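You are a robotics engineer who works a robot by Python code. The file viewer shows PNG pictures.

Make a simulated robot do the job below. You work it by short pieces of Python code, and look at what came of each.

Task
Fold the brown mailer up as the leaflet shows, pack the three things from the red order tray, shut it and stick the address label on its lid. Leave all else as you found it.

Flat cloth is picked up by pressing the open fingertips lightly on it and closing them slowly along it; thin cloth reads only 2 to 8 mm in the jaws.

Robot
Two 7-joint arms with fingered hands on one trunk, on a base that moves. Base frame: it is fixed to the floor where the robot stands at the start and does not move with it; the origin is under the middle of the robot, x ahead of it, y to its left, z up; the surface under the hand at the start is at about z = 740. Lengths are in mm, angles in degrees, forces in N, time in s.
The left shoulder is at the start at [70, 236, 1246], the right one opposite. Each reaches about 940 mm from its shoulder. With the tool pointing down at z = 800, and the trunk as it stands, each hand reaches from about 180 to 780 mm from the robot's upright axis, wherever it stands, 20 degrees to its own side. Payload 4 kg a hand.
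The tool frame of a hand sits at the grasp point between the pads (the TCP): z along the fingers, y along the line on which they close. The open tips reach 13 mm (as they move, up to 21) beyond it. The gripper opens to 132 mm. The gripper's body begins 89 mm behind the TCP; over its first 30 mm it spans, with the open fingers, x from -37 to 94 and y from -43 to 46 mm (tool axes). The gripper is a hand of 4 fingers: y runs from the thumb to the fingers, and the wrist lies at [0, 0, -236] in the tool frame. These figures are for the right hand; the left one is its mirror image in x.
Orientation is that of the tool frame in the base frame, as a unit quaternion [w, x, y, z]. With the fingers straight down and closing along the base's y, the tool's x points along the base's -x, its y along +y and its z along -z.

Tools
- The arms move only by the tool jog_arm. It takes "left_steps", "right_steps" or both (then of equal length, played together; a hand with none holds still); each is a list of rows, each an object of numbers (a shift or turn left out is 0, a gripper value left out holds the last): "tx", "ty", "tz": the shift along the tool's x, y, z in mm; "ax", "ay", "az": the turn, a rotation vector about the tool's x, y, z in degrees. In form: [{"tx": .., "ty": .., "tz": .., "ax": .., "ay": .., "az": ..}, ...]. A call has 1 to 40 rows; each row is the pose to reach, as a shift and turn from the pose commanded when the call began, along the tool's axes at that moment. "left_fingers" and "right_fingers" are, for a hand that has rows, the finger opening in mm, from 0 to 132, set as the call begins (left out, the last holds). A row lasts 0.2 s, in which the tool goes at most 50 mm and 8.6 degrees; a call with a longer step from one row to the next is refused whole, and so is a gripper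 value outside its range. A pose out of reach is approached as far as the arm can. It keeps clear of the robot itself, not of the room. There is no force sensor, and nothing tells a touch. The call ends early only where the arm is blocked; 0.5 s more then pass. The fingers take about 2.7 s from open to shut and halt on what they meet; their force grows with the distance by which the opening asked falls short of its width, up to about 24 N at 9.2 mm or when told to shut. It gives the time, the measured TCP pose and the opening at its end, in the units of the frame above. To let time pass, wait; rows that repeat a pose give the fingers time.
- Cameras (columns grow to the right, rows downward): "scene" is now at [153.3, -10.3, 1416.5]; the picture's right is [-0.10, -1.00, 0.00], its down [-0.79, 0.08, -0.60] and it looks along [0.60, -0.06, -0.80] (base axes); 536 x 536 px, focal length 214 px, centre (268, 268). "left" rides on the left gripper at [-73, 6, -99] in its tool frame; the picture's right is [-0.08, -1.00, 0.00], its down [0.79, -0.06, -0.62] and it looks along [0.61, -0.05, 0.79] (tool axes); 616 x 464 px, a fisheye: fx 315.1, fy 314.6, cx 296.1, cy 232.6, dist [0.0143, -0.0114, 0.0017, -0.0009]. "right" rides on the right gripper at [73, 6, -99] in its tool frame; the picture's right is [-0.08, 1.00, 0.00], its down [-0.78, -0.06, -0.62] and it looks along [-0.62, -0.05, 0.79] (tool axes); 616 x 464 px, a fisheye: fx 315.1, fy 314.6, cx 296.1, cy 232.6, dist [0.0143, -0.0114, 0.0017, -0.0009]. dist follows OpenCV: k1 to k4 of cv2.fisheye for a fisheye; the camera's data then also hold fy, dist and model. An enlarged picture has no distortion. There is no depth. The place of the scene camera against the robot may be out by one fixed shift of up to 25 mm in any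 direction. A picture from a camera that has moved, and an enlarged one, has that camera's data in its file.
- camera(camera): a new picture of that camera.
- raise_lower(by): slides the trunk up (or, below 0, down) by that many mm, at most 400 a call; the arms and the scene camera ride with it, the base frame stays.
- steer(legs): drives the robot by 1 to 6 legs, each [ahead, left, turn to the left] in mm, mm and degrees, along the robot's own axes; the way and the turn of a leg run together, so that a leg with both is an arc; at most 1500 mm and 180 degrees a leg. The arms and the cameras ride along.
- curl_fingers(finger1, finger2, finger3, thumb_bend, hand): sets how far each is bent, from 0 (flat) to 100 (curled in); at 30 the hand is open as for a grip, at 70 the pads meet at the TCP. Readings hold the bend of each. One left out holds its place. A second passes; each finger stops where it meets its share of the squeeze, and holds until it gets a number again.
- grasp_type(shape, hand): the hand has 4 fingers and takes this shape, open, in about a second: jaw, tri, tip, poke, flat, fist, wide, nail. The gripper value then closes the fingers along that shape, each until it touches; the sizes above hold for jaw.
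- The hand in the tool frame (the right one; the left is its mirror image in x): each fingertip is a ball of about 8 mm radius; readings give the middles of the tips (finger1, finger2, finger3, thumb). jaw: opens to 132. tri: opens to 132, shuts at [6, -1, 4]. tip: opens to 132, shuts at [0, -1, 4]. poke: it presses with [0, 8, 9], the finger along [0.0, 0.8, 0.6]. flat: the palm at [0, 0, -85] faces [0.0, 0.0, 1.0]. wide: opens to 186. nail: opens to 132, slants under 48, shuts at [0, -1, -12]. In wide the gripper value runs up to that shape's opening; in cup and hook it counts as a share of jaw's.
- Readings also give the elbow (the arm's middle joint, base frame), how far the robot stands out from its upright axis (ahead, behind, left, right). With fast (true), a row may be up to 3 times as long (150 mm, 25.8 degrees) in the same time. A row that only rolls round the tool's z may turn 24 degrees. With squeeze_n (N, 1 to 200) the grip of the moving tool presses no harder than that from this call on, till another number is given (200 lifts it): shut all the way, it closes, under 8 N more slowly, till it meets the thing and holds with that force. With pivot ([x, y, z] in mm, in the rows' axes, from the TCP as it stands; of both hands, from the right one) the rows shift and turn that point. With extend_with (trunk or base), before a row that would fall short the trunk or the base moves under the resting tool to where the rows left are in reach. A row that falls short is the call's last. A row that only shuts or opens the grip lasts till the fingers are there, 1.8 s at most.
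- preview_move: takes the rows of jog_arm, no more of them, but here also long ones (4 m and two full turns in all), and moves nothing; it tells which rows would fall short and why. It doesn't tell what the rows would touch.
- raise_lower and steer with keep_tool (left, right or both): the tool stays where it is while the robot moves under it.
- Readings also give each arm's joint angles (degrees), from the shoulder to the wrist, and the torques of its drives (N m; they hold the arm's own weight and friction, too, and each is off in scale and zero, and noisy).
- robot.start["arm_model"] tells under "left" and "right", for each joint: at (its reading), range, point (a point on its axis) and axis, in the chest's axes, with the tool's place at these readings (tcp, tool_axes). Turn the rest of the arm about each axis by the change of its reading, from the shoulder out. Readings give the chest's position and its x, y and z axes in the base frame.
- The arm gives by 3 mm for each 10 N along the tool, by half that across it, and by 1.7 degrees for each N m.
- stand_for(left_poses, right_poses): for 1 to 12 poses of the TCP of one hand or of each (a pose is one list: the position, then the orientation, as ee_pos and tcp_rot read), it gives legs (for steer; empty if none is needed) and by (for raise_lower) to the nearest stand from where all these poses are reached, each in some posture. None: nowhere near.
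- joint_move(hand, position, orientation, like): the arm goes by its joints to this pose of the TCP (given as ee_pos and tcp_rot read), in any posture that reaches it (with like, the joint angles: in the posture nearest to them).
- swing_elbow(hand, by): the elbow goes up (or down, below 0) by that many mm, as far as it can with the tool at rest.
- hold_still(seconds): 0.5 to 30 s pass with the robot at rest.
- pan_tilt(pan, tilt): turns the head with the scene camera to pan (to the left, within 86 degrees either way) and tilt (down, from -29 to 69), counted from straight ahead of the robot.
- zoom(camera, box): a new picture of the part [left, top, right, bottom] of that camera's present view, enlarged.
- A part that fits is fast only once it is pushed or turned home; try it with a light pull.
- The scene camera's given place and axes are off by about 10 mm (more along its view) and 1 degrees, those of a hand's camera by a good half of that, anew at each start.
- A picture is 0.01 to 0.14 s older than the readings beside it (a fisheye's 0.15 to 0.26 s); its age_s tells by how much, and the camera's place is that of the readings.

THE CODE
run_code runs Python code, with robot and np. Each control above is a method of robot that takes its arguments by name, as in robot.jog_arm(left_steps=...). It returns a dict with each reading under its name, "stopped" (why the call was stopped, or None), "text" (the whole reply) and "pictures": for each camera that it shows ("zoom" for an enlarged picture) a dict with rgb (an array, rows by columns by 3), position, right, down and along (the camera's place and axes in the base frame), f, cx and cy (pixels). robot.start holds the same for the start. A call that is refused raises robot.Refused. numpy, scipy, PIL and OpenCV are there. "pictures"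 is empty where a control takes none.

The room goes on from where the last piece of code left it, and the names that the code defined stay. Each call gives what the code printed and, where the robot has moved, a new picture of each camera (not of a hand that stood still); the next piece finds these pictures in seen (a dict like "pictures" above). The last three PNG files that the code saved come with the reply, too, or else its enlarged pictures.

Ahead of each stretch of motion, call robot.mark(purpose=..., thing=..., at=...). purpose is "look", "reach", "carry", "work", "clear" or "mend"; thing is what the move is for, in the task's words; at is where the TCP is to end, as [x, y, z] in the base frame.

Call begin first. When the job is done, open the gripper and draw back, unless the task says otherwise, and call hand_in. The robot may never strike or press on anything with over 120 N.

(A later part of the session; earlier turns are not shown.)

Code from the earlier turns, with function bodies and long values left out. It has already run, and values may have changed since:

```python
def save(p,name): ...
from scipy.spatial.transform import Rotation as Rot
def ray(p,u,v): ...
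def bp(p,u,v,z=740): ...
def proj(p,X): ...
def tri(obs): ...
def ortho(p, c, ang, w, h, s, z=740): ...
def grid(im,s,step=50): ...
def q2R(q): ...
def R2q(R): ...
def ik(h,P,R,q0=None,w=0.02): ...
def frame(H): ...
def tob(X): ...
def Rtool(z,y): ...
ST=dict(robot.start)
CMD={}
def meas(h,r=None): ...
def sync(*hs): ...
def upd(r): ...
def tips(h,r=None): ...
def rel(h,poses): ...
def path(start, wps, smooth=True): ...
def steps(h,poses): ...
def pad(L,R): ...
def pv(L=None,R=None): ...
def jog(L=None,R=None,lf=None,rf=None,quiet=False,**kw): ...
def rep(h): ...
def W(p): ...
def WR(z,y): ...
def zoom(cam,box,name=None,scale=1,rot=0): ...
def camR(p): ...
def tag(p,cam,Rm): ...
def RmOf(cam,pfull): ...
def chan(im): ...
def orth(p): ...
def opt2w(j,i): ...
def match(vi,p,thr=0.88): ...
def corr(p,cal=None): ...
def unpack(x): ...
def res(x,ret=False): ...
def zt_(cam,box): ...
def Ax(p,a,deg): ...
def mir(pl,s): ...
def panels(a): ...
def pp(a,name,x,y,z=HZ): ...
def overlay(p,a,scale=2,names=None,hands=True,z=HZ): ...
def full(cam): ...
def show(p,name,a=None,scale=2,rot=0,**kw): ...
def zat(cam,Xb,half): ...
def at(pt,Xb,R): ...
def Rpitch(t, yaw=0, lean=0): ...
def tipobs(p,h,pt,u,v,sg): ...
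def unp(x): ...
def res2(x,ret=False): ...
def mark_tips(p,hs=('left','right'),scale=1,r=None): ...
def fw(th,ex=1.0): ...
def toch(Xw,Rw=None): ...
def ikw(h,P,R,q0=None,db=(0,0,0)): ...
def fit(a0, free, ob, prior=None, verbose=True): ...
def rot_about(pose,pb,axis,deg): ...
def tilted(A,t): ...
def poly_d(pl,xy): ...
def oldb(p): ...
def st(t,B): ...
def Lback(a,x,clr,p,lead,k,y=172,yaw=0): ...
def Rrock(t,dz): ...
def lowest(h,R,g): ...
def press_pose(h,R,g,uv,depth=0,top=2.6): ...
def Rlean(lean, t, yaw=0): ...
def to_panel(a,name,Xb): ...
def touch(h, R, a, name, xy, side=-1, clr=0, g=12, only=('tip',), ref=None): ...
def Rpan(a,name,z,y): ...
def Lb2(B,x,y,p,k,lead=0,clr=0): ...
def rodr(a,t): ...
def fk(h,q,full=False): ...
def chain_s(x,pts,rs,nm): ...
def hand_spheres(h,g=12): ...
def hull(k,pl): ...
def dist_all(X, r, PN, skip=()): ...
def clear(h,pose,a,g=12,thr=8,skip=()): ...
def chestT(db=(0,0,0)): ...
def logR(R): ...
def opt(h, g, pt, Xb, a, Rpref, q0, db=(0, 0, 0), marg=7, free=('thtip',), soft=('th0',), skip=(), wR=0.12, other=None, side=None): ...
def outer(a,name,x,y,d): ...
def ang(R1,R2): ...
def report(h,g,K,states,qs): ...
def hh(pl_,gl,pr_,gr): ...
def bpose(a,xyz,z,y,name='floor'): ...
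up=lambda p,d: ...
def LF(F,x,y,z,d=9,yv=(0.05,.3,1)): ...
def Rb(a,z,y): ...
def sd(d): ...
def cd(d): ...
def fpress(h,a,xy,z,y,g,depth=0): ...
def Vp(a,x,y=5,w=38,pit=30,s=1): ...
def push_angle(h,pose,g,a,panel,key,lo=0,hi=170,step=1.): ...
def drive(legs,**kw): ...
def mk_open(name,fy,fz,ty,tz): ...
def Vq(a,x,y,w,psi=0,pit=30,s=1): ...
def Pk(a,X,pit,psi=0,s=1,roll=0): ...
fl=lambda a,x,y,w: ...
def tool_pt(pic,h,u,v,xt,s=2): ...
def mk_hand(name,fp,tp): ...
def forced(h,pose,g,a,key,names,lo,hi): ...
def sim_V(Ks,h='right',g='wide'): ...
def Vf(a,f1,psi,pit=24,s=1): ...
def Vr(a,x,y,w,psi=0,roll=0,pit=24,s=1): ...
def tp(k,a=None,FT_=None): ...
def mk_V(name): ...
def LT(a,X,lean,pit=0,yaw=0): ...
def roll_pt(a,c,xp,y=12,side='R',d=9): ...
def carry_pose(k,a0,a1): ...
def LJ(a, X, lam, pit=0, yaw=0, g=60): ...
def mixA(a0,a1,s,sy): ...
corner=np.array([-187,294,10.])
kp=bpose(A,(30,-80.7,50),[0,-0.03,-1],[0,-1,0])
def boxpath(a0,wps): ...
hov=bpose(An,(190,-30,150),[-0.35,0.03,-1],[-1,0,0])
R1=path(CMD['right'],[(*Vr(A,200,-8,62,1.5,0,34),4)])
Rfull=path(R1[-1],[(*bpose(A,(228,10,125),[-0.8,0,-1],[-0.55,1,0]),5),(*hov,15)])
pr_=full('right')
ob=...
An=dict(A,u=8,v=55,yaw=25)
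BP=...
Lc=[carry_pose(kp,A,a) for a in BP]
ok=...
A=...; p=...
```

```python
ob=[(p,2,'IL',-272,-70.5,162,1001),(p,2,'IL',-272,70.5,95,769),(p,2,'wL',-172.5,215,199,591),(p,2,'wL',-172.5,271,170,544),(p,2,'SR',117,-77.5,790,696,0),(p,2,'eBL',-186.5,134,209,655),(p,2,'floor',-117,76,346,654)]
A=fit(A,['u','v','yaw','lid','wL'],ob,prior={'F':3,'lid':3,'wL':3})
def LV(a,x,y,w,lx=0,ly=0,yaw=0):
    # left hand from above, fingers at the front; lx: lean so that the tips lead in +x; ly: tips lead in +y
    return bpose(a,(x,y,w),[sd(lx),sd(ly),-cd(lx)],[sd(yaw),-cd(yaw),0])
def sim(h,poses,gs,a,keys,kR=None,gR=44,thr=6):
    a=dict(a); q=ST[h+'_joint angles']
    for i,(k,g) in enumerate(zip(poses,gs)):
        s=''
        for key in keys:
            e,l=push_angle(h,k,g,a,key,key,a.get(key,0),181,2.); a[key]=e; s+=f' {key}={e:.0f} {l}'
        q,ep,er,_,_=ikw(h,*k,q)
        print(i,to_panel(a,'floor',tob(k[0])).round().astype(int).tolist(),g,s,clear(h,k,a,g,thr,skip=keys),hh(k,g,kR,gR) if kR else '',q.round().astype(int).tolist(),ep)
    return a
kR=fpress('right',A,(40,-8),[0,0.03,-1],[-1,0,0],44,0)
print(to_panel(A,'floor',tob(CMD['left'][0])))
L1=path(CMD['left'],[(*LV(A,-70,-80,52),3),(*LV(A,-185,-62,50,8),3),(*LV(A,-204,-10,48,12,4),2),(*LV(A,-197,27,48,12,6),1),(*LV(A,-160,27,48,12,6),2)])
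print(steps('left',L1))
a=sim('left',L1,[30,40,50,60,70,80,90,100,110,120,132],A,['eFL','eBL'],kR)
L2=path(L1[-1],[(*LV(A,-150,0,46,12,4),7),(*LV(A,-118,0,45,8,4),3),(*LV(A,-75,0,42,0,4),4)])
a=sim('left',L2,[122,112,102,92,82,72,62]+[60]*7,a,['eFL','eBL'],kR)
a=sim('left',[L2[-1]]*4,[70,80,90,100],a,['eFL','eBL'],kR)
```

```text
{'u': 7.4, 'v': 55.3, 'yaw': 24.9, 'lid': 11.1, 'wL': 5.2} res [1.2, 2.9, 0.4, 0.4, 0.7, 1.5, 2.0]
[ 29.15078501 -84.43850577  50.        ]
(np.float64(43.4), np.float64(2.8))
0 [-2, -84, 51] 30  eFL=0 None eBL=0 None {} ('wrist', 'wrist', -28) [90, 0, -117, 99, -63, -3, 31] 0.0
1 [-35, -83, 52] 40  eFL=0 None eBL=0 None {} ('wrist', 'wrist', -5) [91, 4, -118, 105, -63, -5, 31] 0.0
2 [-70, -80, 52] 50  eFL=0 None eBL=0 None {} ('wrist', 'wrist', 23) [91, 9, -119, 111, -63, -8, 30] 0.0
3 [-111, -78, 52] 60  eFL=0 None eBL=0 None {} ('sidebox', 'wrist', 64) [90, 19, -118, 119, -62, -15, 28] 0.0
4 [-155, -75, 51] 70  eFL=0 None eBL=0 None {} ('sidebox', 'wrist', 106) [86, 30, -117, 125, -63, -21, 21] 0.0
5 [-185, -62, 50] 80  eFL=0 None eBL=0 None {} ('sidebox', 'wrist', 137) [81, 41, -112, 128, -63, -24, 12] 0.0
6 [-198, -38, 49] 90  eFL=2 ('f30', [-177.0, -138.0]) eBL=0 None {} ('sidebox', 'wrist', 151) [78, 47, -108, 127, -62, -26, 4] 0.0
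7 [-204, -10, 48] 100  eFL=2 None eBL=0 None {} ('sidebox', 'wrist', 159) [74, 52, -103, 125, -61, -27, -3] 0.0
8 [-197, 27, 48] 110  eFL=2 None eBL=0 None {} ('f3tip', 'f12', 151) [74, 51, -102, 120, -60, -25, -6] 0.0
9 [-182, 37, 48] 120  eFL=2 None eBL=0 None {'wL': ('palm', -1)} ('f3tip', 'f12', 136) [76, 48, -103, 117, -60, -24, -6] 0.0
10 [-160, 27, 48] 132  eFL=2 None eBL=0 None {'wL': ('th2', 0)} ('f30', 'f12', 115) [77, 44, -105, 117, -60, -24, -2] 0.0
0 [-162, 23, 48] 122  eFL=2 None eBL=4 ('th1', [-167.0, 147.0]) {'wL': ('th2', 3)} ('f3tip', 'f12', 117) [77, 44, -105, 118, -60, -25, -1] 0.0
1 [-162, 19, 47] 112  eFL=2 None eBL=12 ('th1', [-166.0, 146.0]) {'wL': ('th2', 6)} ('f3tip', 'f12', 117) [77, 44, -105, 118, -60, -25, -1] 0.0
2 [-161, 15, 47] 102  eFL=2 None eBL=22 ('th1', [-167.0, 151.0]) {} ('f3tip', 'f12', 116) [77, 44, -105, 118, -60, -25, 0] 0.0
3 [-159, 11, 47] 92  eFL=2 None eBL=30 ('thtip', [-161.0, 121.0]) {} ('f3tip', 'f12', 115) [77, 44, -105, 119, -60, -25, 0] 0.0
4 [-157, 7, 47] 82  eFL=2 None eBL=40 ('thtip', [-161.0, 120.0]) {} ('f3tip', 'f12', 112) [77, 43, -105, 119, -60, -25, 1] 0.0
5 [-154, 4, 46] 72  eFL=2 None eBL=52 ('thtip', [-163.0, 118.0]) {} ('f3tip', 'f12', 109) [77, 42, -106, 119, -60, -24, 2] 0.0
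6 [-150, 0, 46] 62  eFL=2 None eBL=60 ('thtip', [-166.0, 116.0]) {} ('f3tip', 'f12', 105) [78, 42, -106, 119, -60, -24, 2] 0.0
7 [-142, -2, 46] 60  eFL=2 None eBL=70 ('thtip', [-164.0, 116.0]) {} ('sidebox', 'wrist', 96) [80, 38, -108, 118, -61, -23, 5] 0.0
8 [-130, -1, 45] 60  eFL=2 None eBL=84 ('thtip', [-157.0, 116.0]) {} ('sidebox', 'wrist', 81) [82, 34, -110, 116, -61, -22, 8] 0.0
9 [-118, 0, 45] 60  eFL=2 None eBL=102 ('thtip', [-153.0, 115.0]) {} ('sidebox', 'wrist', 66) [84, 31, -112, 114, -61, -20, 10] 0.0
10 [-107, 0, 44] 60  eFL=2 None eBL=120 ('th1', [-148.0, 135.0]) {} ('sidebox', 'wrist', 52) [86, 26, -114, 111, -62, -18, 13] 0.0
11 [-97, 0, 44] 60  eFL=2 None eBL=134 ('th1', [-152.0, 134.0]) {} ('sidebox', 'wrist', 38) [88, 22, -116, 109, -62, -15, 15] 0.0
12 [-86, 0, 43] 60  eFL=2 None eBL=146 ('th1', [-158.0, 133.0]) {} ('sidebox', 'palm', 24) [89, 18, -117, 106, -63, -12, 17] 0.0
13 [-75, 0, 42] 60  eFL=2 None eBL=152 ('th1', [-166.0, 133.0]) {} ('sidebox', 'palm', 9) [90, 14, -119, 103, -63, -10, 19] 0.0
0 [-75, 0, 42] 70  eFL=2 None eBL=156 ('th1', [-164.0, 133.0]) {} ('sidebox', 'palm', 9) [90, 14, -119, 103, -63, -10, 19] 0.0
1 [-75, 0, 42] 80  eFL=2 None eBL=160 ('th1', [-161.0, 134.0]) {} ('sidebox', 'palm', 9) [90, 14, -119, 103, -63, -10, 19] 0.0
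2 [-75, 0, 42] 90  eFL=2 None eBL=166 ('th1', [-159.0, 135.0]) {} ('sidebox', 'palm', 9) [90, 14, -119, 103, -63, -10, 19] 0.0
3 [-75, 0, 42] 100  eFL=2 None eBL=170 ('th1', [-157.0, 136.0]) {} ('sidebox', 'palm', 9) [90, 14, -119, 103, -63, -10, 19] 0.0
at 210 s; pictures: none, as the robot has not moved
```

```python
def dense(start,poses,gs,g0,n=4):
    out=[];go=[];pr=start;gp=g0
    for k,g in zip(poses,gs):
        for j,kk in enumerate(path(pr,[(*k,n)])): out.append(kk); go.append(int(round((gp+(g-gp)*(j+1)/n)/2)*2))
        pr=k;gp=g
    return out,go
def sim(h,start,g0,poses,gs,a,keys,kR=None,gR=44,thr=6,n=4):
    a=dict(a); q=ST[h+'_joint angles']; D,G=dense(start,poses,gs,g0,n)
    for i,(k,g) in enumerate(zip(D,G)):
        s=''
        for key in keys:
            e,l=push_angle(h,k,g,a,key,key,a.get(key,0),181,1.); a[key]=e; s+=f' {key}={e:.0f} {l}'
        if i%n==n-1:
            q,ep,er,_,_=ikw(h,*k,q)
            print(i//n,to_panel(a,'floor',tob(k[0])).round().astype(int).tolist(),g,s,clear(h,k,a,g,thr,skip=keys),hh(k,g,kR,gR) if kR else '',q.round().astype(int).tolist(),ep)
    return a
k0=CMD['left']
L0=path(k0,[(k0[0]+[0,0,1.5],k0[1],2),(*LV(A,-70,-80,52,4),5),(*LV(A,-165,-62,48,14,4,8),6),(*LV(A,-182,-30,44,18,7,12),3)])
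kRp=fpress('right',A,(40,-8),[0,0.03,-1],[-1,0,0],44,10)
R0=path(CMD['right'],[(*bpose(A,(160,-30,140),[-0.3,0.03,-1],[-1,0.12,0]),8),(*bpose(A,(62,-12,100),[-0.08,0.03,-1],[-1,0,0]),3),(*up(kR,22),2),(*kR,1),(*kRp,2)])
print(steps('left',L0),steps('right',R0),len(L0),len(R0))
q=ST['right_joint angles']
for i,(kl,kr) in enumerate(zip(L0,R0)):
    g=min(132,max(0,int(9*(i+1)))); q=ikw('right',*kr,q)[0]
    print(i,g,clear('left',kl,A,max(g,4),6),clear('right',kr,A,44,8),hh(kl,max(g,4),kr,44),q.round().astype(int).tolist())
L1=path(L0[-1],[(*LV(A,-188,12,42,18,8,13),2),(*LV(A,-182,29,42,18,8,5),1),(*LV(A,-170,29,42,18,8,-8),2)])
print(steps('left',[L0[-1]]+L1))
a=sim('left',L0[-1],132,L1,[132]*5,A,['eFL','eBL'],kR)
L2=path(L1[-1],[(*LV(A,-152,0,44,14,4,-8),7),(*LV(A,-120,0,44,10,4,-8),3),(*LV(A,-76,0,42,6,4,-4),4)])
a=sim('left',L1[-1],132,L2,[122,112,102,92,82,72,62]+[60]*7,a,['eFL','eBL'],kR)
a=sim('left',L2[-1],60,[L2[-1]]*4,[70,80,90,100],a,['eFL','eBL'],kR)
```

```text
(np.float64(26.0), np.float64(2.2)) (np.float64(44.1), np.float64(7.5)) 16 16
0 9 {'F': ('thtip', -1)} {} ('sidebox', 'f1tip', 68) [71, 73, -86, 114, -56, 12, 78]
1 18 {'F': ('thtip', 4)} {} ('sidebox', 'f1tip', 68) [78, 70, -91, 111, -58, 13, 72]
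2 27 {} {} ('sidebox', 'f1tip', 74) [83, 66, -96, 109, -59, 14, 66]
3 36 {} {} ('sidebox', 'f10', 90) [87, 62, -100, 107, -60, 15, 61]
4 45 {} {} ('sidebox', 'f10', 109) [90, 58, -104, 106, -61, 15, 56]
5 54 {} {} ('sidebox', 'f11', 128) [93, 54, -107, 104, -61, 15, 52]
6 63 {} {} ('sidebox', 'f11', 142) [95, 49, -109, 103, -62, 14, 48]
7 72 {} {} ('sidebox', 'f11', 153) [96, 45, -111, 101, -62, 14, 43]
8 81 {} {} ('sidebox', 'f11', 149) [97, 39, -113, 102, -62, 10, 47]
9 90 {} {} ('sidebox', 'f12', 128) [97, 31, -114, 103, -61, 6, 53]
10 99 {} {} ('sidebox', 'f12', 117) [96, 24, -115, 102, -62, 2, 56]
11 108 {} {} ('sidebox', 'f12', 123) [92, 19, -116, 99, -62, -2, 58]
12 117 {} {} ('sidebox', 'palm', 128) [88, 16, -116, 95, -63, -6, 57]
13 126 {} {'floor': ('f1tip', 0), 'table': ('f1tip', 3)} ('sidebox', 'wrist', 140) [84, 16, -115, 92, -63, -8, 55]
14 132 {} {'floor': ('f1tip', -7), 'table': ('f1tip', -4)} ('f3tip', 'f12', 139) [83, 16, -114, 91, -63, -9, 54]
15 132 {'eFL': ('f31', -3)} {'floor': ('thtip', -9), 'table': ('f1tip', -7)} ('f3tip', 'f12', 135) [82, 16, -114, 91, -63, -9, 54]
(np.float64(218.1), np.float64(21.8))
0 [-188, -7, 43] 132  eFL=33 ('f31', [-161.0, -145.0]) eBL=0 None {} ('f3tip', 'f12', 133) [61, 56, -91, 126, -56, -33, 0] 0.0
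1 [-188, 12, 42] 132  eFL=52 ('f3tip', [-155.0, -112.0]) eBL=0 None {} ('f3tip', 'f12', 128) [61, 56, -91, 123, -56, -32, -1] 0.0
2 [-182, 29, 42] 132  eFL=58 ('f3tip', [-166.0, -108.0]) eBL=0 None {} ('f3tip', 'f12', 130) [63, 55, -91, 120, -56, -30, -10] 0.0
3 [-177, 32, 42] 132  eFL=58 None eBL=0 None {} ('f3tip', 'f12', 133) [63, 54, -91, 119, -56, -29, -16] 0.0
4 [-170, 29, 42] 132  eFL=58 None eBL=0 None {} ('f3tip', 'f12', 134) [64, 52, -92, 119, -56, -30, -21] 0.0
0 [-170, 25, 42] 122  eFL=58 None eBL=2 ('th1', [-168.0, 146.0]) {} ('f3tip', 'f12', 134) [65, 52, -94, 120, -57, -29, -19] 0.0
1 [-168, 21, 43] 112  eFL=58 None eBL=12 ('th1', [-169.0, 151.0]) {} ('f3tip', 'f12', 132) [67, 51, -95, 120, -57, -29, -18] 0.0
2 [-166, 17, 43] 102  eFL=58 None eBL=21 ('th1', [-167.0, 150.0]) {} ('f3tip', 'f12', 129) [68, 50, -97, 120, -58, -28, -16] 0.0
3 [-163, 13, 44] 92  eFL=61 None eBL=31 ('th1', [-165.0, 148.0]) {} ('f3tip', 'f12', 126) [70, 49, -98, 120, -58, -28, -14] 0.0
4 [-160, 8, 44] 82  eFL=66 ('f3tip', [-160.0, -110.0]) eBL=43 ('thtip', [-158.0, 119.0]) {} ('f3tip', 'f12', 122) [71, 47, -100, 120, -59, -27, -12] 0.0
5 [-156, 4, 44] 72  eFL=72 ('f3tip', [-158.0, -111.0]) eBL=54 ('thtip', [-160.0, 117.0]) {} ('f3tip', 'f12', 117) [73, 46, -101, 120, -59, -26, -11] 0.0
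6 [-152, 0, 44] 62  eFL=78 ('f3tip', [-156.0, -111.0]) eBL=63 ('thtip', [-164.0, 116.0]) {} ('f3tip', 'f12', 113) [74, 44, -103, 119, -59, -26, -9] 0.0
7 [-144, -2, 44] 60  eFL=88 ('f3tip', [-153.0, -111.0]) eBL=73 ('thtip', [-162.0, 115.0]) {} ('sidebox', 'wrist', 103) [77, 41, -105, 118, -60, -25, -6] 0.0
8 [-132, -1, 44] 60  eFL=106 ('f3tip', [-152.0, -110.0]) eBL=88 ('thtip', [-156.0, 115.0]) {} ('sidebox', 'wrist', 88) [79, 37, -108, 117, -60, -24, -3] 0.0
9 [-120, 0, 44] 60  eFL=123 ('f31', [-148.0, -130.0]) eBL=106 ('th1', [-148.0, 135.0]) {} ('sidebox', 'wrist', 73) [81, 33, -110, 115, -61, -22, 0] 0.0
10 [-109, 0, 44] 60  eFL=138 ('f31', [-153.0, -130.0]) eBL=123 ('th1', [-149.0, 135.0]) {} ('sidebox', 'wrist', 61) [83, 30, -111, 113, -61, -21, 3] 0.0
11 [-98, 0, 43] 60  eFL=147 ('f31', [-161.0, -129.0]) eBL=136 ('th1', [-153.0, 134.0]) {} ('sidebox', 'wrist', 48) [84, 27, -112, 111, -61, -19, 6] 0.0
12 [-87, 0, 43] 60  eFL=154 ('f31', [-170.0, -128.0]) eBL=145 ('th1', [-159.0, 134.0]) {} ('sidebox', 'palm', 36) [85, 24, -113, 109, -61, -18, 8] 0.0
13 [-76, 0, 42] 60  eFL=158 None eBL=152 ('th1', [-166.0, 133.0]) {} ('sidebox', 'palm', 23) [86, 21, -114, 107, -62, -16, 10] 0.0
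0 [-76, 0, 42] 70  eFL=161 ('f31', [-179.0, -128.0]) eBL=156 ('th1', [-164.0, 134.0]) {} ('sidebox', 'palm', 23) [86, 21, -114, 107, -62, -16, 10] 0.0
1 [-76, 0, 42] 80  eFL=164 ('f31', [-177.0, -128.0]) eBL=160 ('th1', [-162.0, 135.0]) {} ('sidebox', 'palm', 23) [86, 21, -114, 107, -62, -16, 10] 0.0
2 [-76, 0, 42] 90  eFL=166 None eBL=165 ('th1', [-160.0, 136.0]) {} ('sidebox', 'palm', 23) [86, 21, -114, 107, -62, -16, 10] 0.0
3 [-76, 0, 42] 100  eFL=170 ('f3tip', [-176.0, -107.0]) eBL=170 ('th1', [-158.0, 137.0]) {} ('sidebox', 'palm', 23) [86, 21, -114, 107, -62, -16, 10] 0.0
at 210 s; pictures: none, as the robot has not moved
```

```python
L0=path(k0,[(k0[0]+[0,0,1.5],k0[1],3),(*LV(A,-70,-81,52,4),6),(*LV(A,-176,-56,46,16,6,10),7)])
robot.mark(purpose='reach',thing='brown mailer (left ears)',at=L0[-1][0].round().tolist())
jog(L=L0,R=R0,lf=132,squeeze_n=200)
p=zt_('scene',[160,215,355,360]); show(p,'a.png',A,2)
```

```text
left tcp [-130.2  -69.2   44.7] err [-1.6  0.4 -1.6] rot err [0.  0.3 0. ] open 132.1 q [86, 44, -122, 132, -48, -34, 17] 
    tips [[-103.7, -140.0, 28.0], [-86.3, -128.4, 37.0], [-68.3, -115.3, 42.1], [-173.6, -7.2, 45.0]] bend [30.0, 30.0, 30.0, 28.0]
right tcp [42.4 64.3 15.9] err [-4.7 -0.6  9.2] rot err [-0.3 -0.   0.7] open 43.0 q [80, 18, -108, 92, -69, -11, 52] 
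    tips [[25.9, 31.1, 10.6], [15.6, 51.3, 11.0], [4.5, 72.1, 11.3], [70.4, 77.8, 11.3]] bend [57.0, 57.0, 57.0, 57.0]
at 215 s; pictures: scene, right, left, a.png
```

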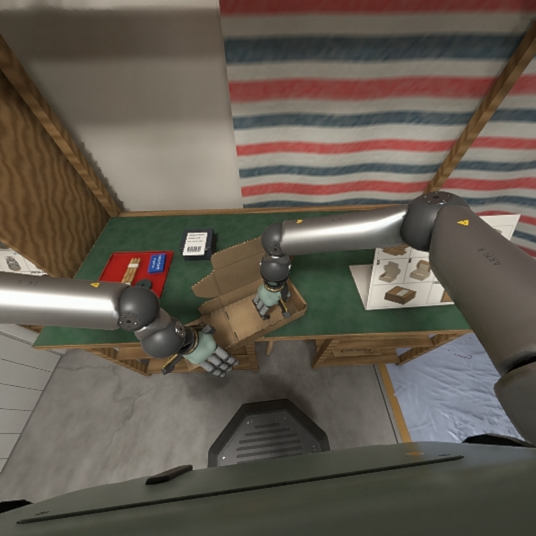

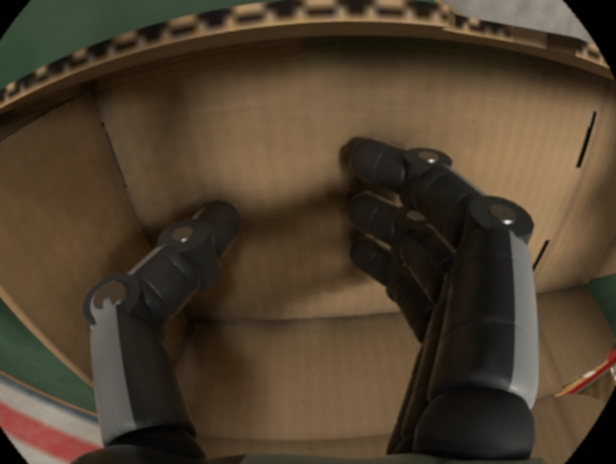

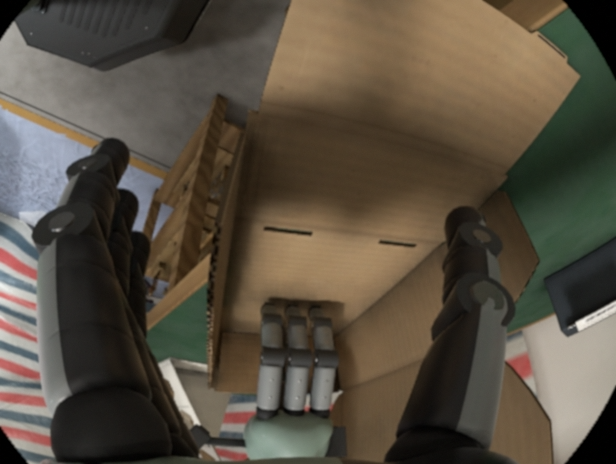

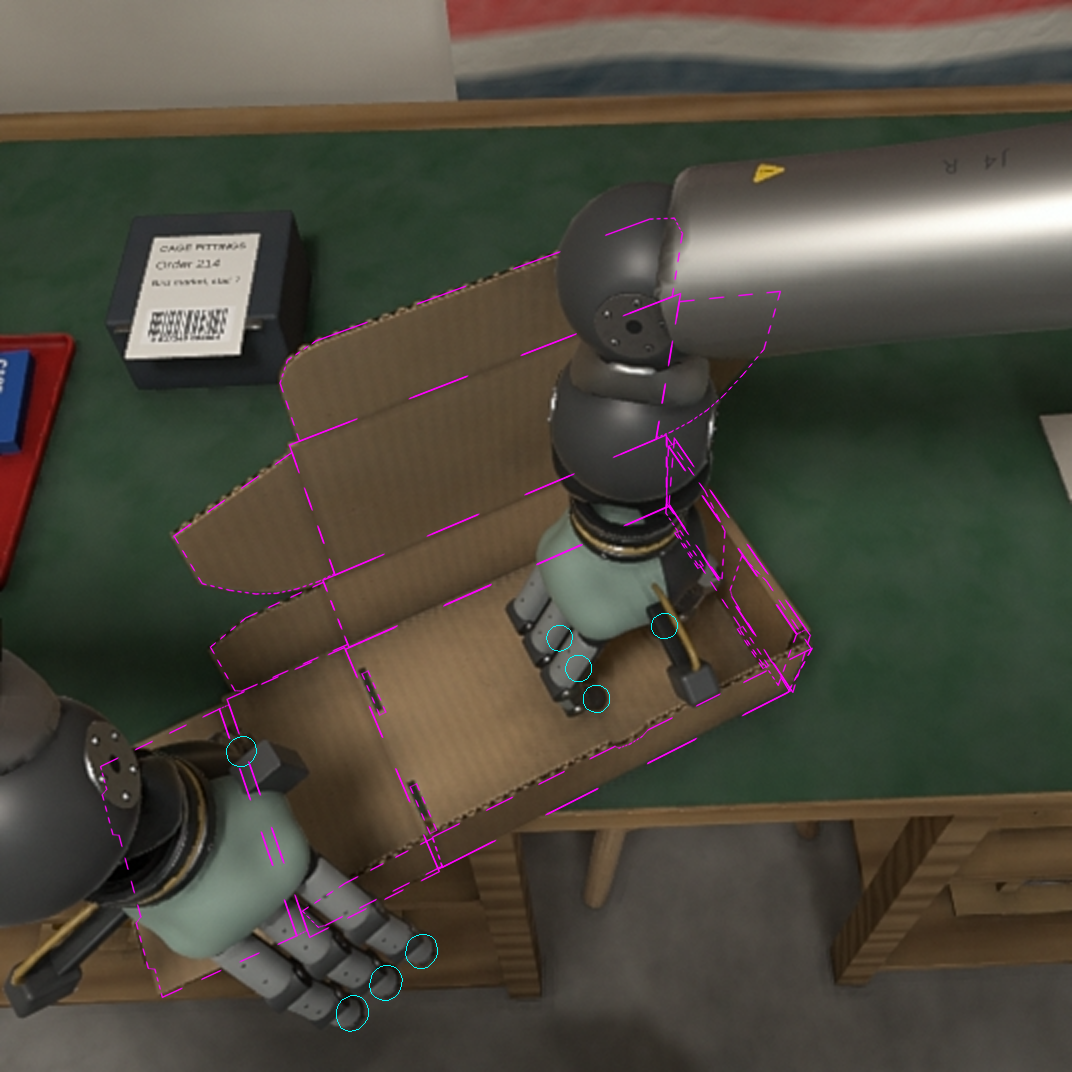

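```python
L1=path(CMD['left'],[(*LV(A,-189,8,43,18,8,13),3),(*LV(A,-183,29,43,18,8,5),2),(*LV(A,-170,29,43,18,8,-8),2)])
print(steps('left',L1),[clear('left',k,A,132,3,skip=('eFL',)) for k in L1])
robot.mark(purpose='work',thing='brown mailer (left ears)',at=L1[-1][0].round().tolist())
jog(L=L1)
p=zt_('scene',[160,215,355,360]); show(p,'a.png',dict(A,eFL=58),2)
```

```text
(np.float64(27.2), np.float64(6.3)) [{}, {}, {}, {}, {}, {}, {}]
left tcp [-163.7   10.8   43.6] err [-4.7  0.7  0.3] rot err [ 0.   0.1 -0. ] open 132.0 q [89, 47, -124, 122, -40, -25, -13] 
    tips [[-158.5, -62.2, 18.3], [-138.2, -56.9, 27.2], [-118.1, -47.9, 32.3], [-188.1, 81.8, 52.9]] bend [30.0, 30.0, 31.0, 27.0]
at 217 s; pictures: scene, left, a.png
```

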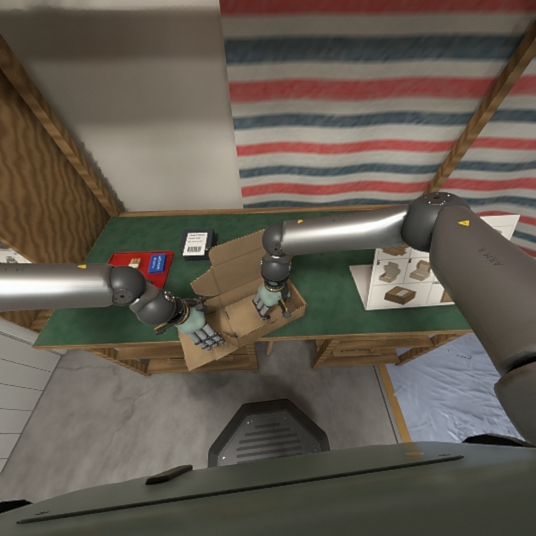

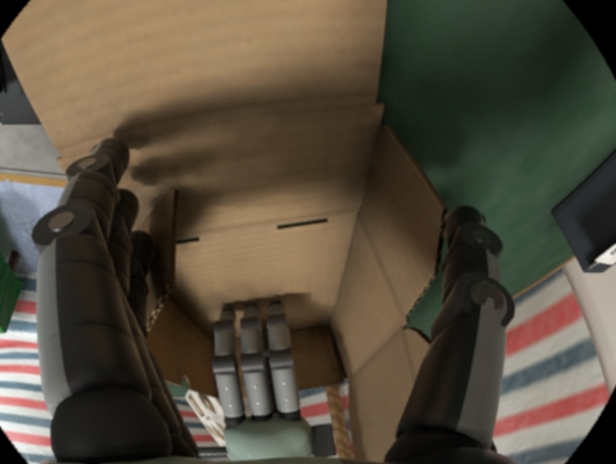

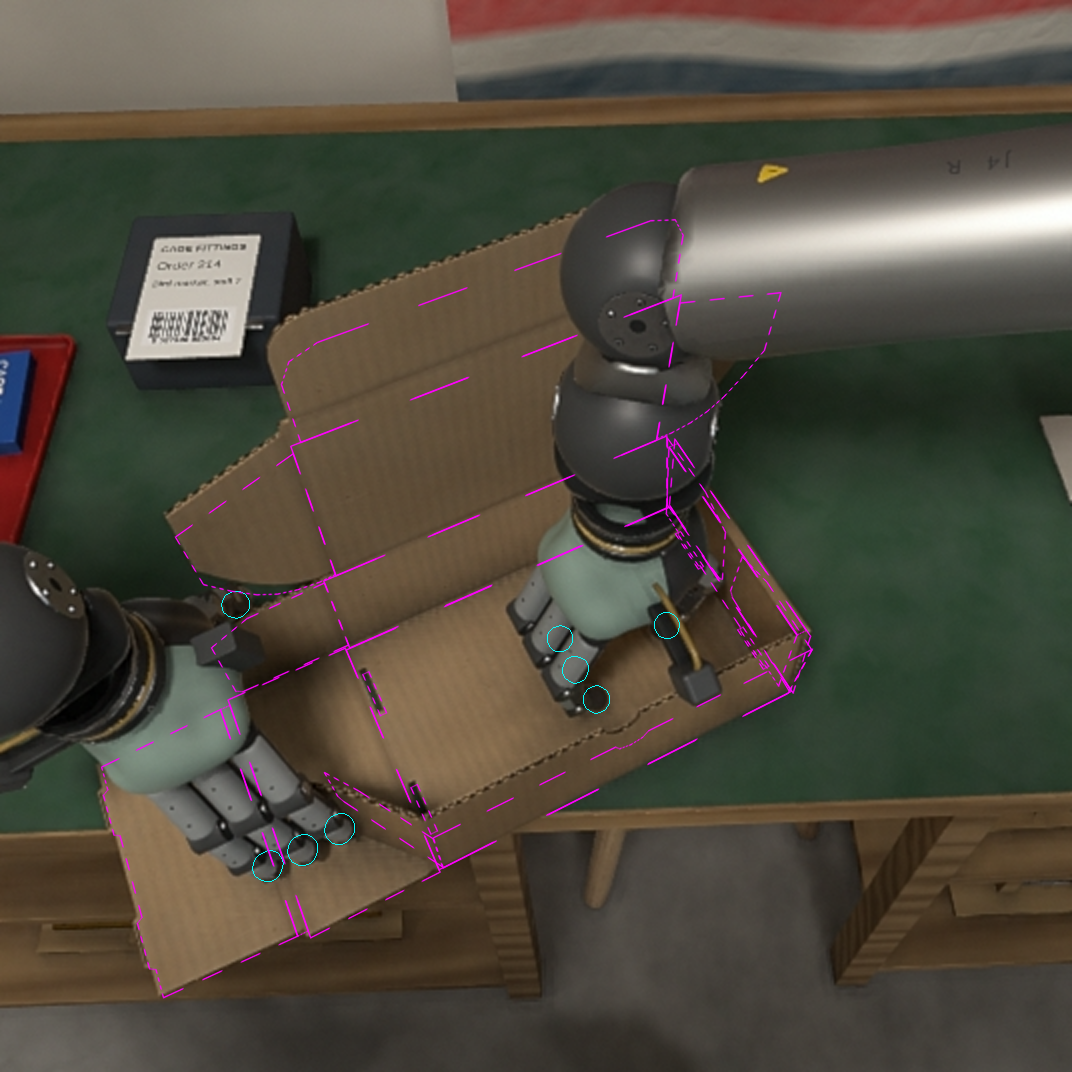

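```python
L2=path(CMD['left'],[(*LV(A,-151,0,45,14,4,-8),8),(*LV(A,-120,0,45,10,4,-8),3),(*LV(A,-76,0,43,6,4,-4),4)])
robot.mark(purpose='work',thing='brown mailer (left ears)',at=L2[-1][0].round().tolist())
jog(L=L2[:9],lf=58)
p=zt_('scene',[160,215,355,360]); show(p,'a.png',dict(A,eFL=88,eBL=73),2)
```

```text
left tcp [-125.4   -5.9   46.5] err [-3.3  0.8  1.2] rot err [-0.2 -0.1 -0.2] open 42.2 q [90, 37, -121, 120, -50, -21, -1] 
    tips [[-139.5, -33.1, 36.6], [-116.4, -29.7, 41.5], [-91.1, -35.1, 42.3], [-132.8, 14.8, 49.0]] bend [61.0, 60.0, 51.0, 59.0]
at 219 s; pictures: scene, left, a.png
```

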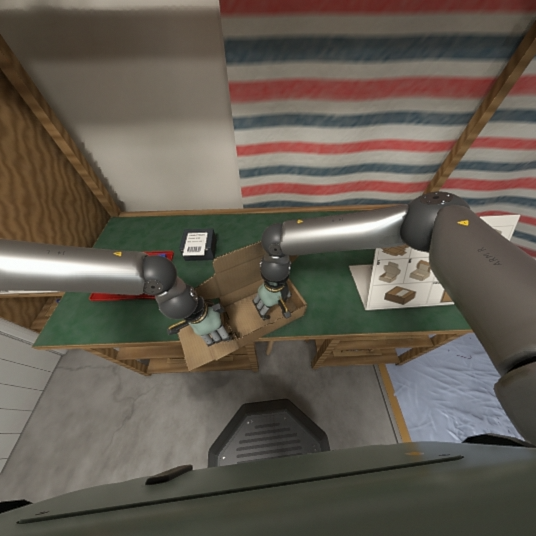

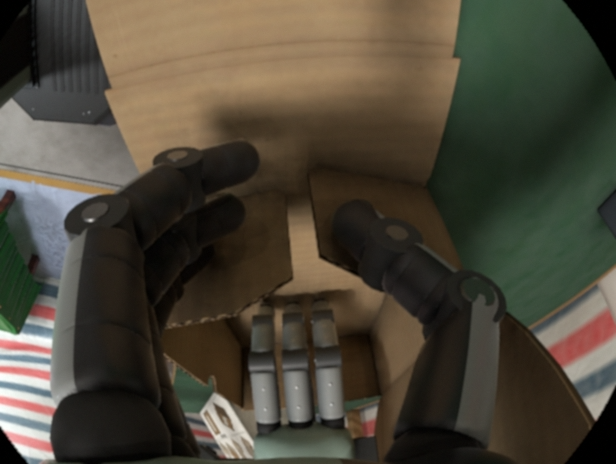

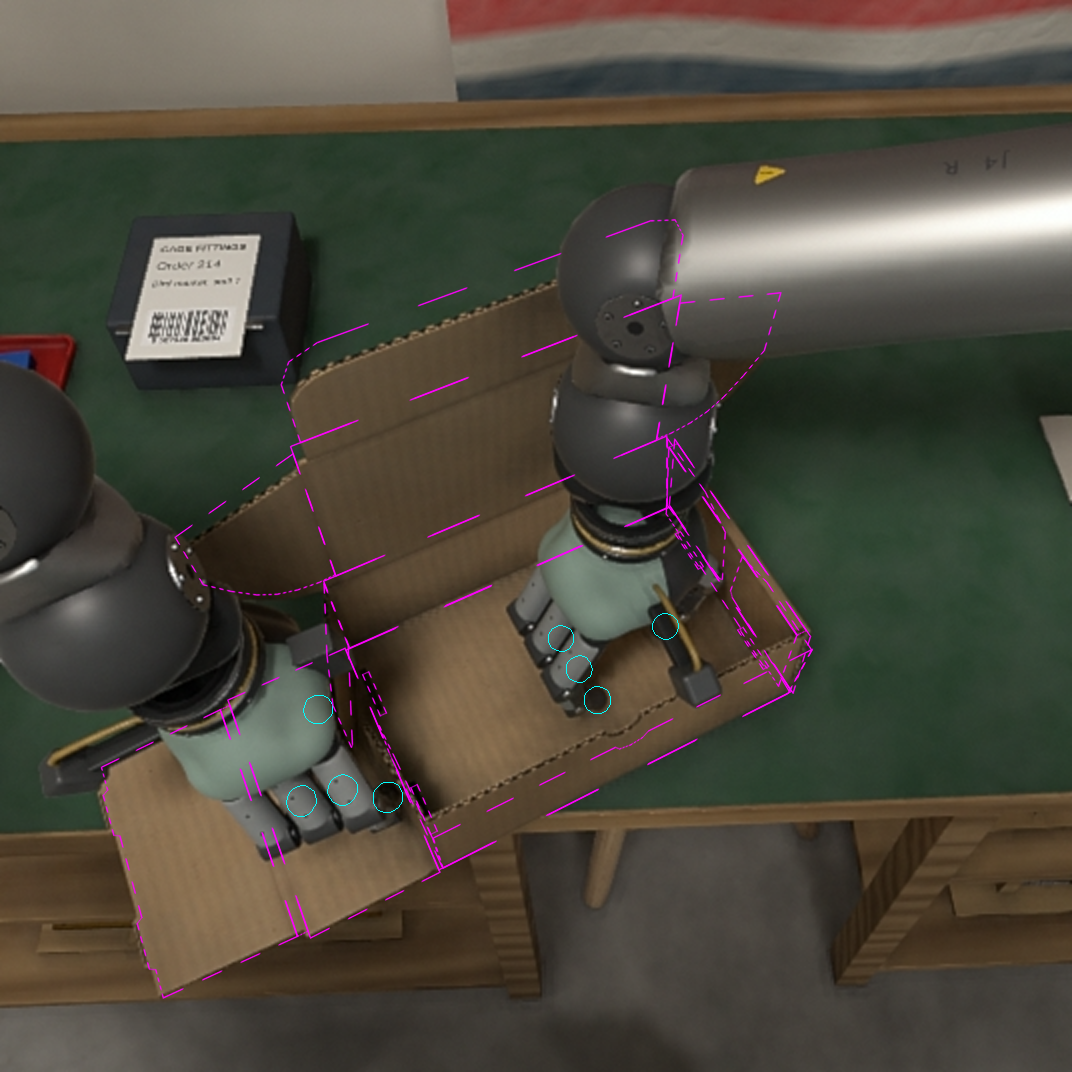

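```python
jog(L=L2[9:],lf=76)
p=zt_('scene',[160,215,355,360]); show(p,'a.png',dict(A,eFL=160,eBL=158),2)
```

```text
left tcp [-62.5  24.5  43.5] err [-1.   1.2  0.2] rot err [ 0.2 -0.3  0.2] open 70.5 q [88, 20, -117, 107, -59, -15, 12] 
    tips [[-67.1, -24.1, 32.5], [-46.1, -15.9, 35.1], [-25.0, -6.4, 38.0], [-78.1, 65.9, 42.3]] bend [48.0, 48.0, 49.0, 49.0]
at 222 s; pictures: scene, left, a.png
```

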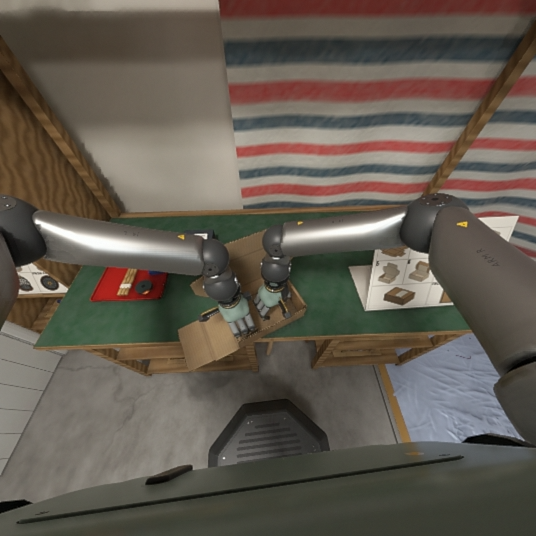

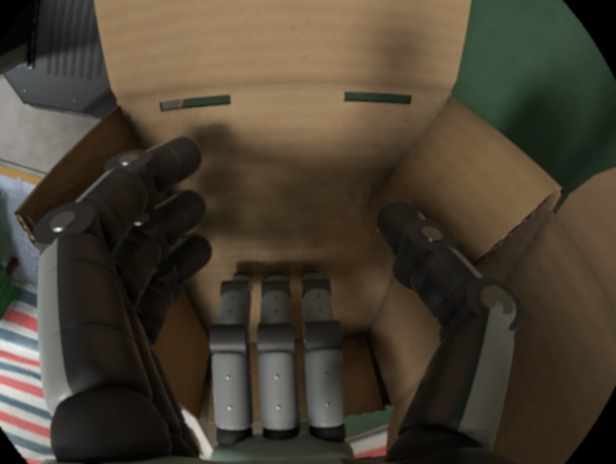

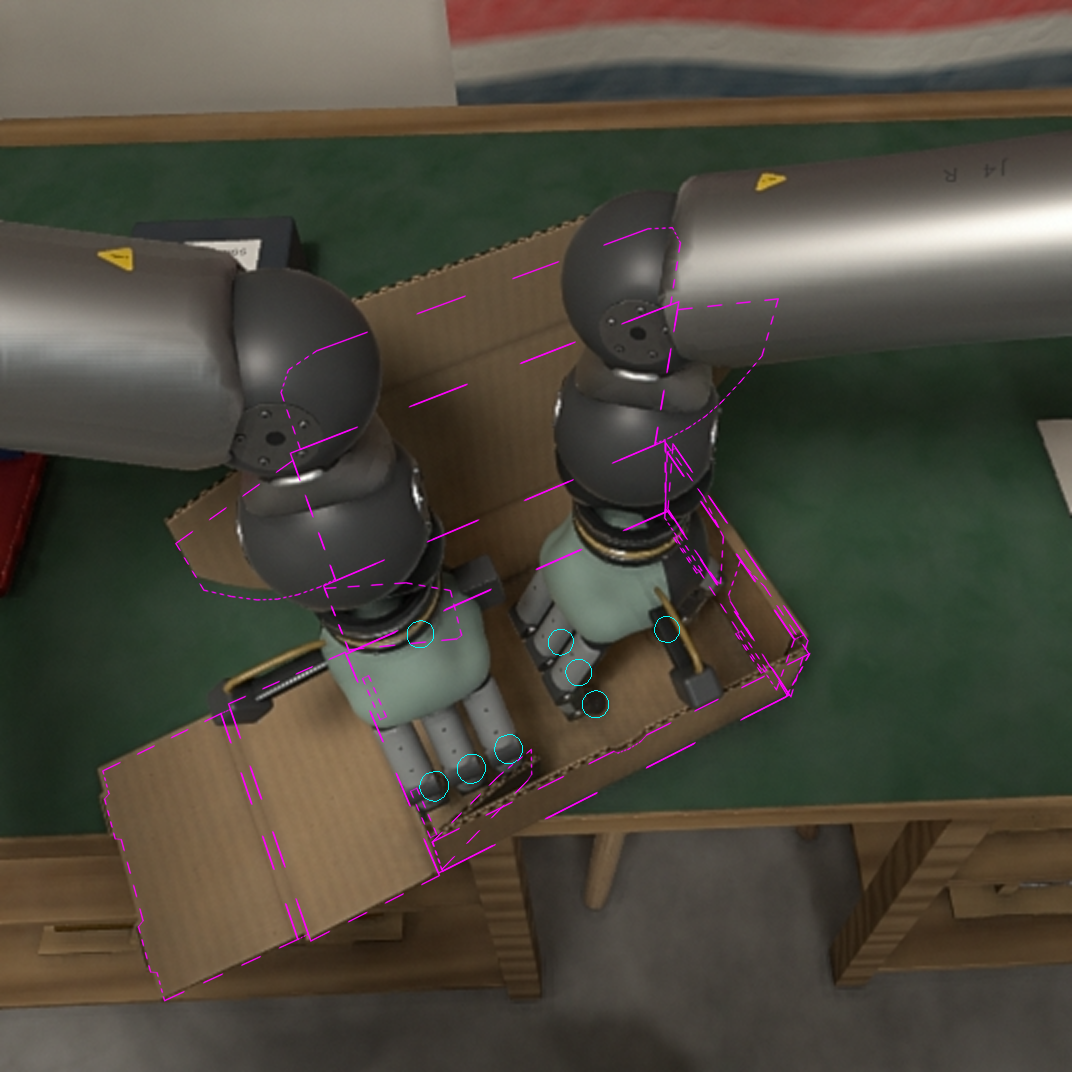

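```python
pl=full('left'); show(pl,'a.png',dict(A,eFL=162,eBL=155),2)
pr_=full('right'); show(pr_,'b.png',dict(A,eFL=162,eBL=155),2)
```

```text
at 222 s; pictures: a.png, b.png
```

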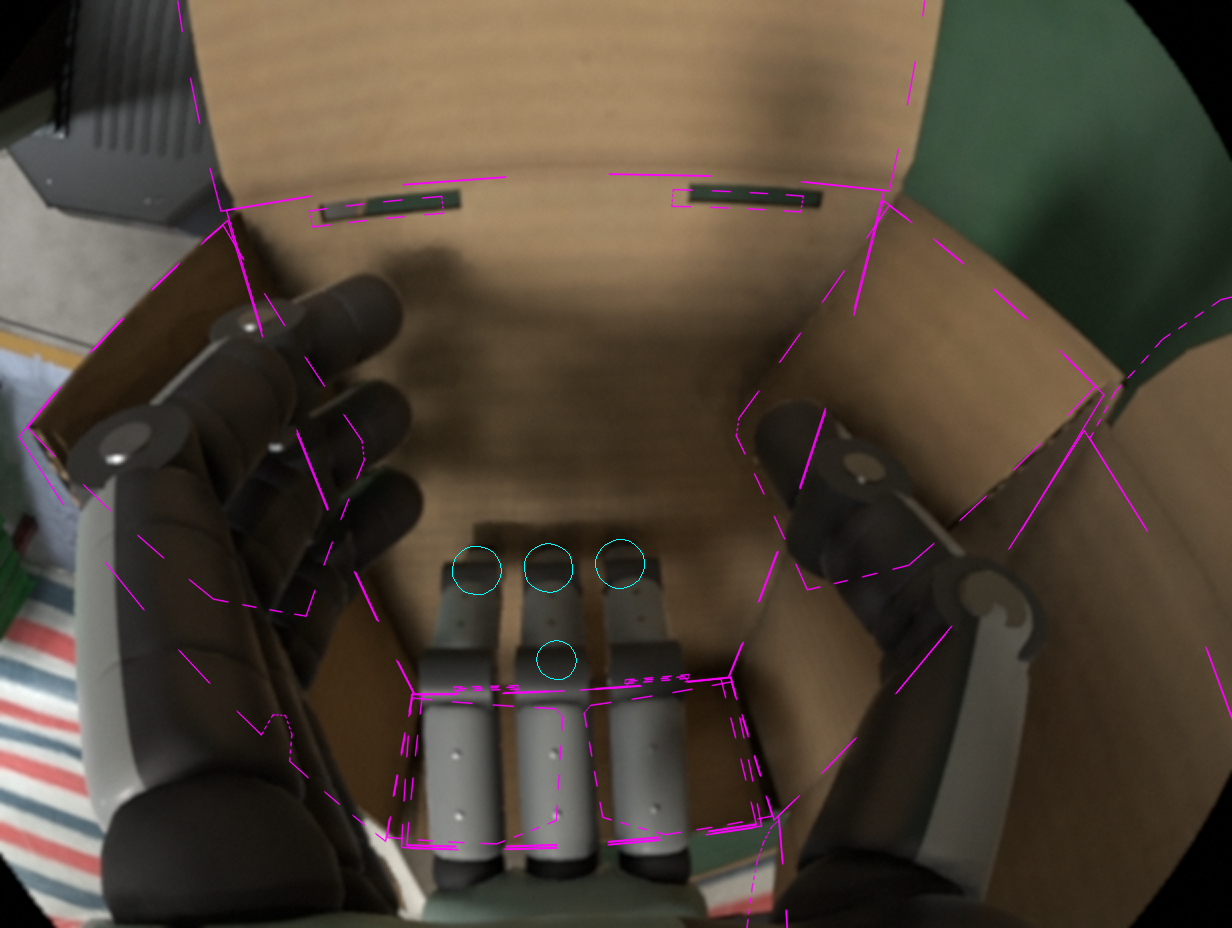

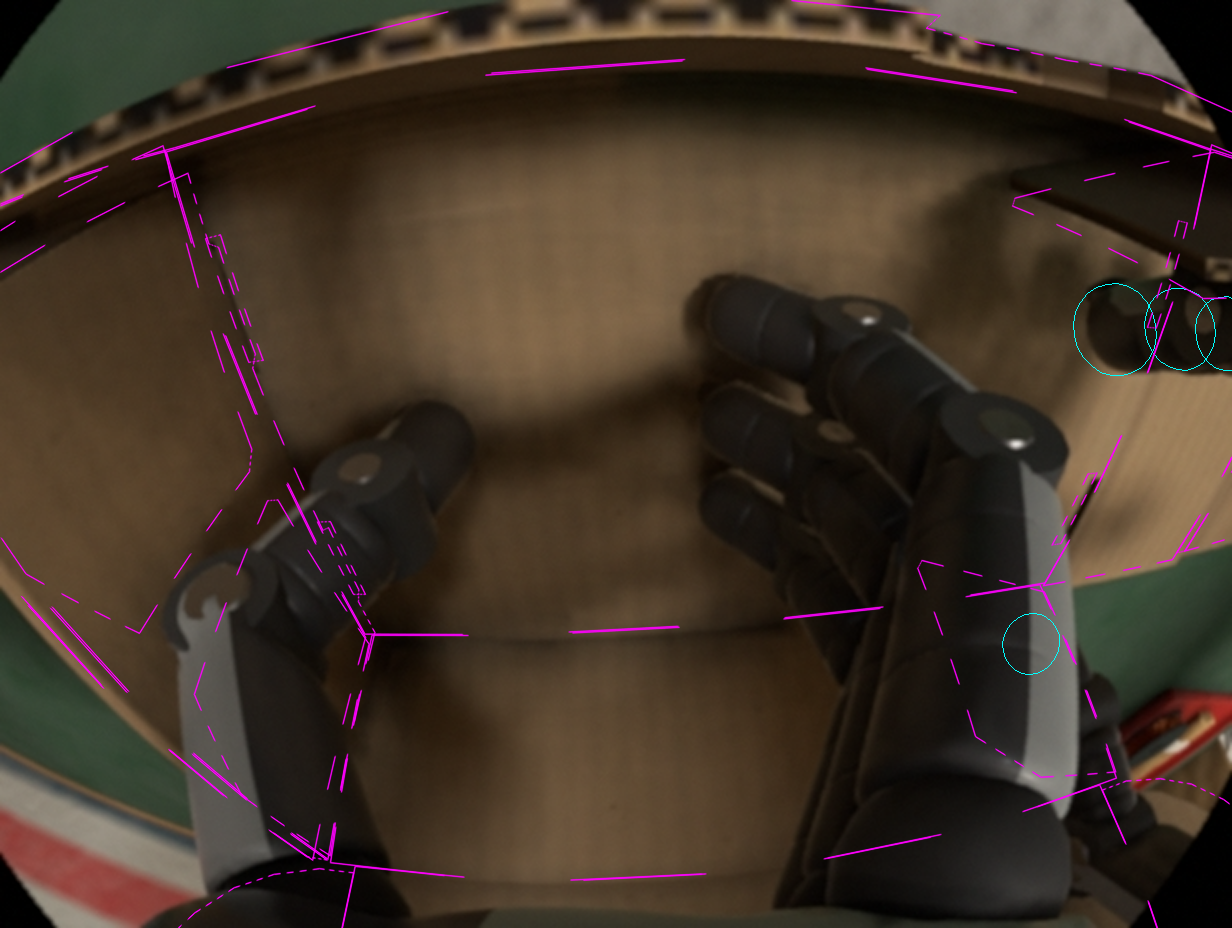

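```python
L3=path(CMD['left'],[(*LV(A,-76,7,43,6,4,-4),3)])
jog(L=L3,lf=100)
pl=full('left'); show(pl,'b.png',dict(A,eFL=170,eBL=170),2)
p=zt_('scene',[160,215,355,360]); show(p,'a.png',dict(A,eFL=170,eBL=170),2)
```

```text
left tcp [-65.5  30.2  43.4] err [-1.   0.5  0.1] rot err [-0.1 -0.2  0. ] open 99.8 q [88, 20, -117, 106, -59, -14, 10] 
    tips [[-65.1, -31.0, 32.0], [-45.1, -22.7, 34.0], [-22.5, -16.9, 37.0], [-86.3, 84.8, 43.1]] bend [40.0, 40.0, 38.0, 40.0]
at 223 s; pictures: scene, left, b.png, a.png
```

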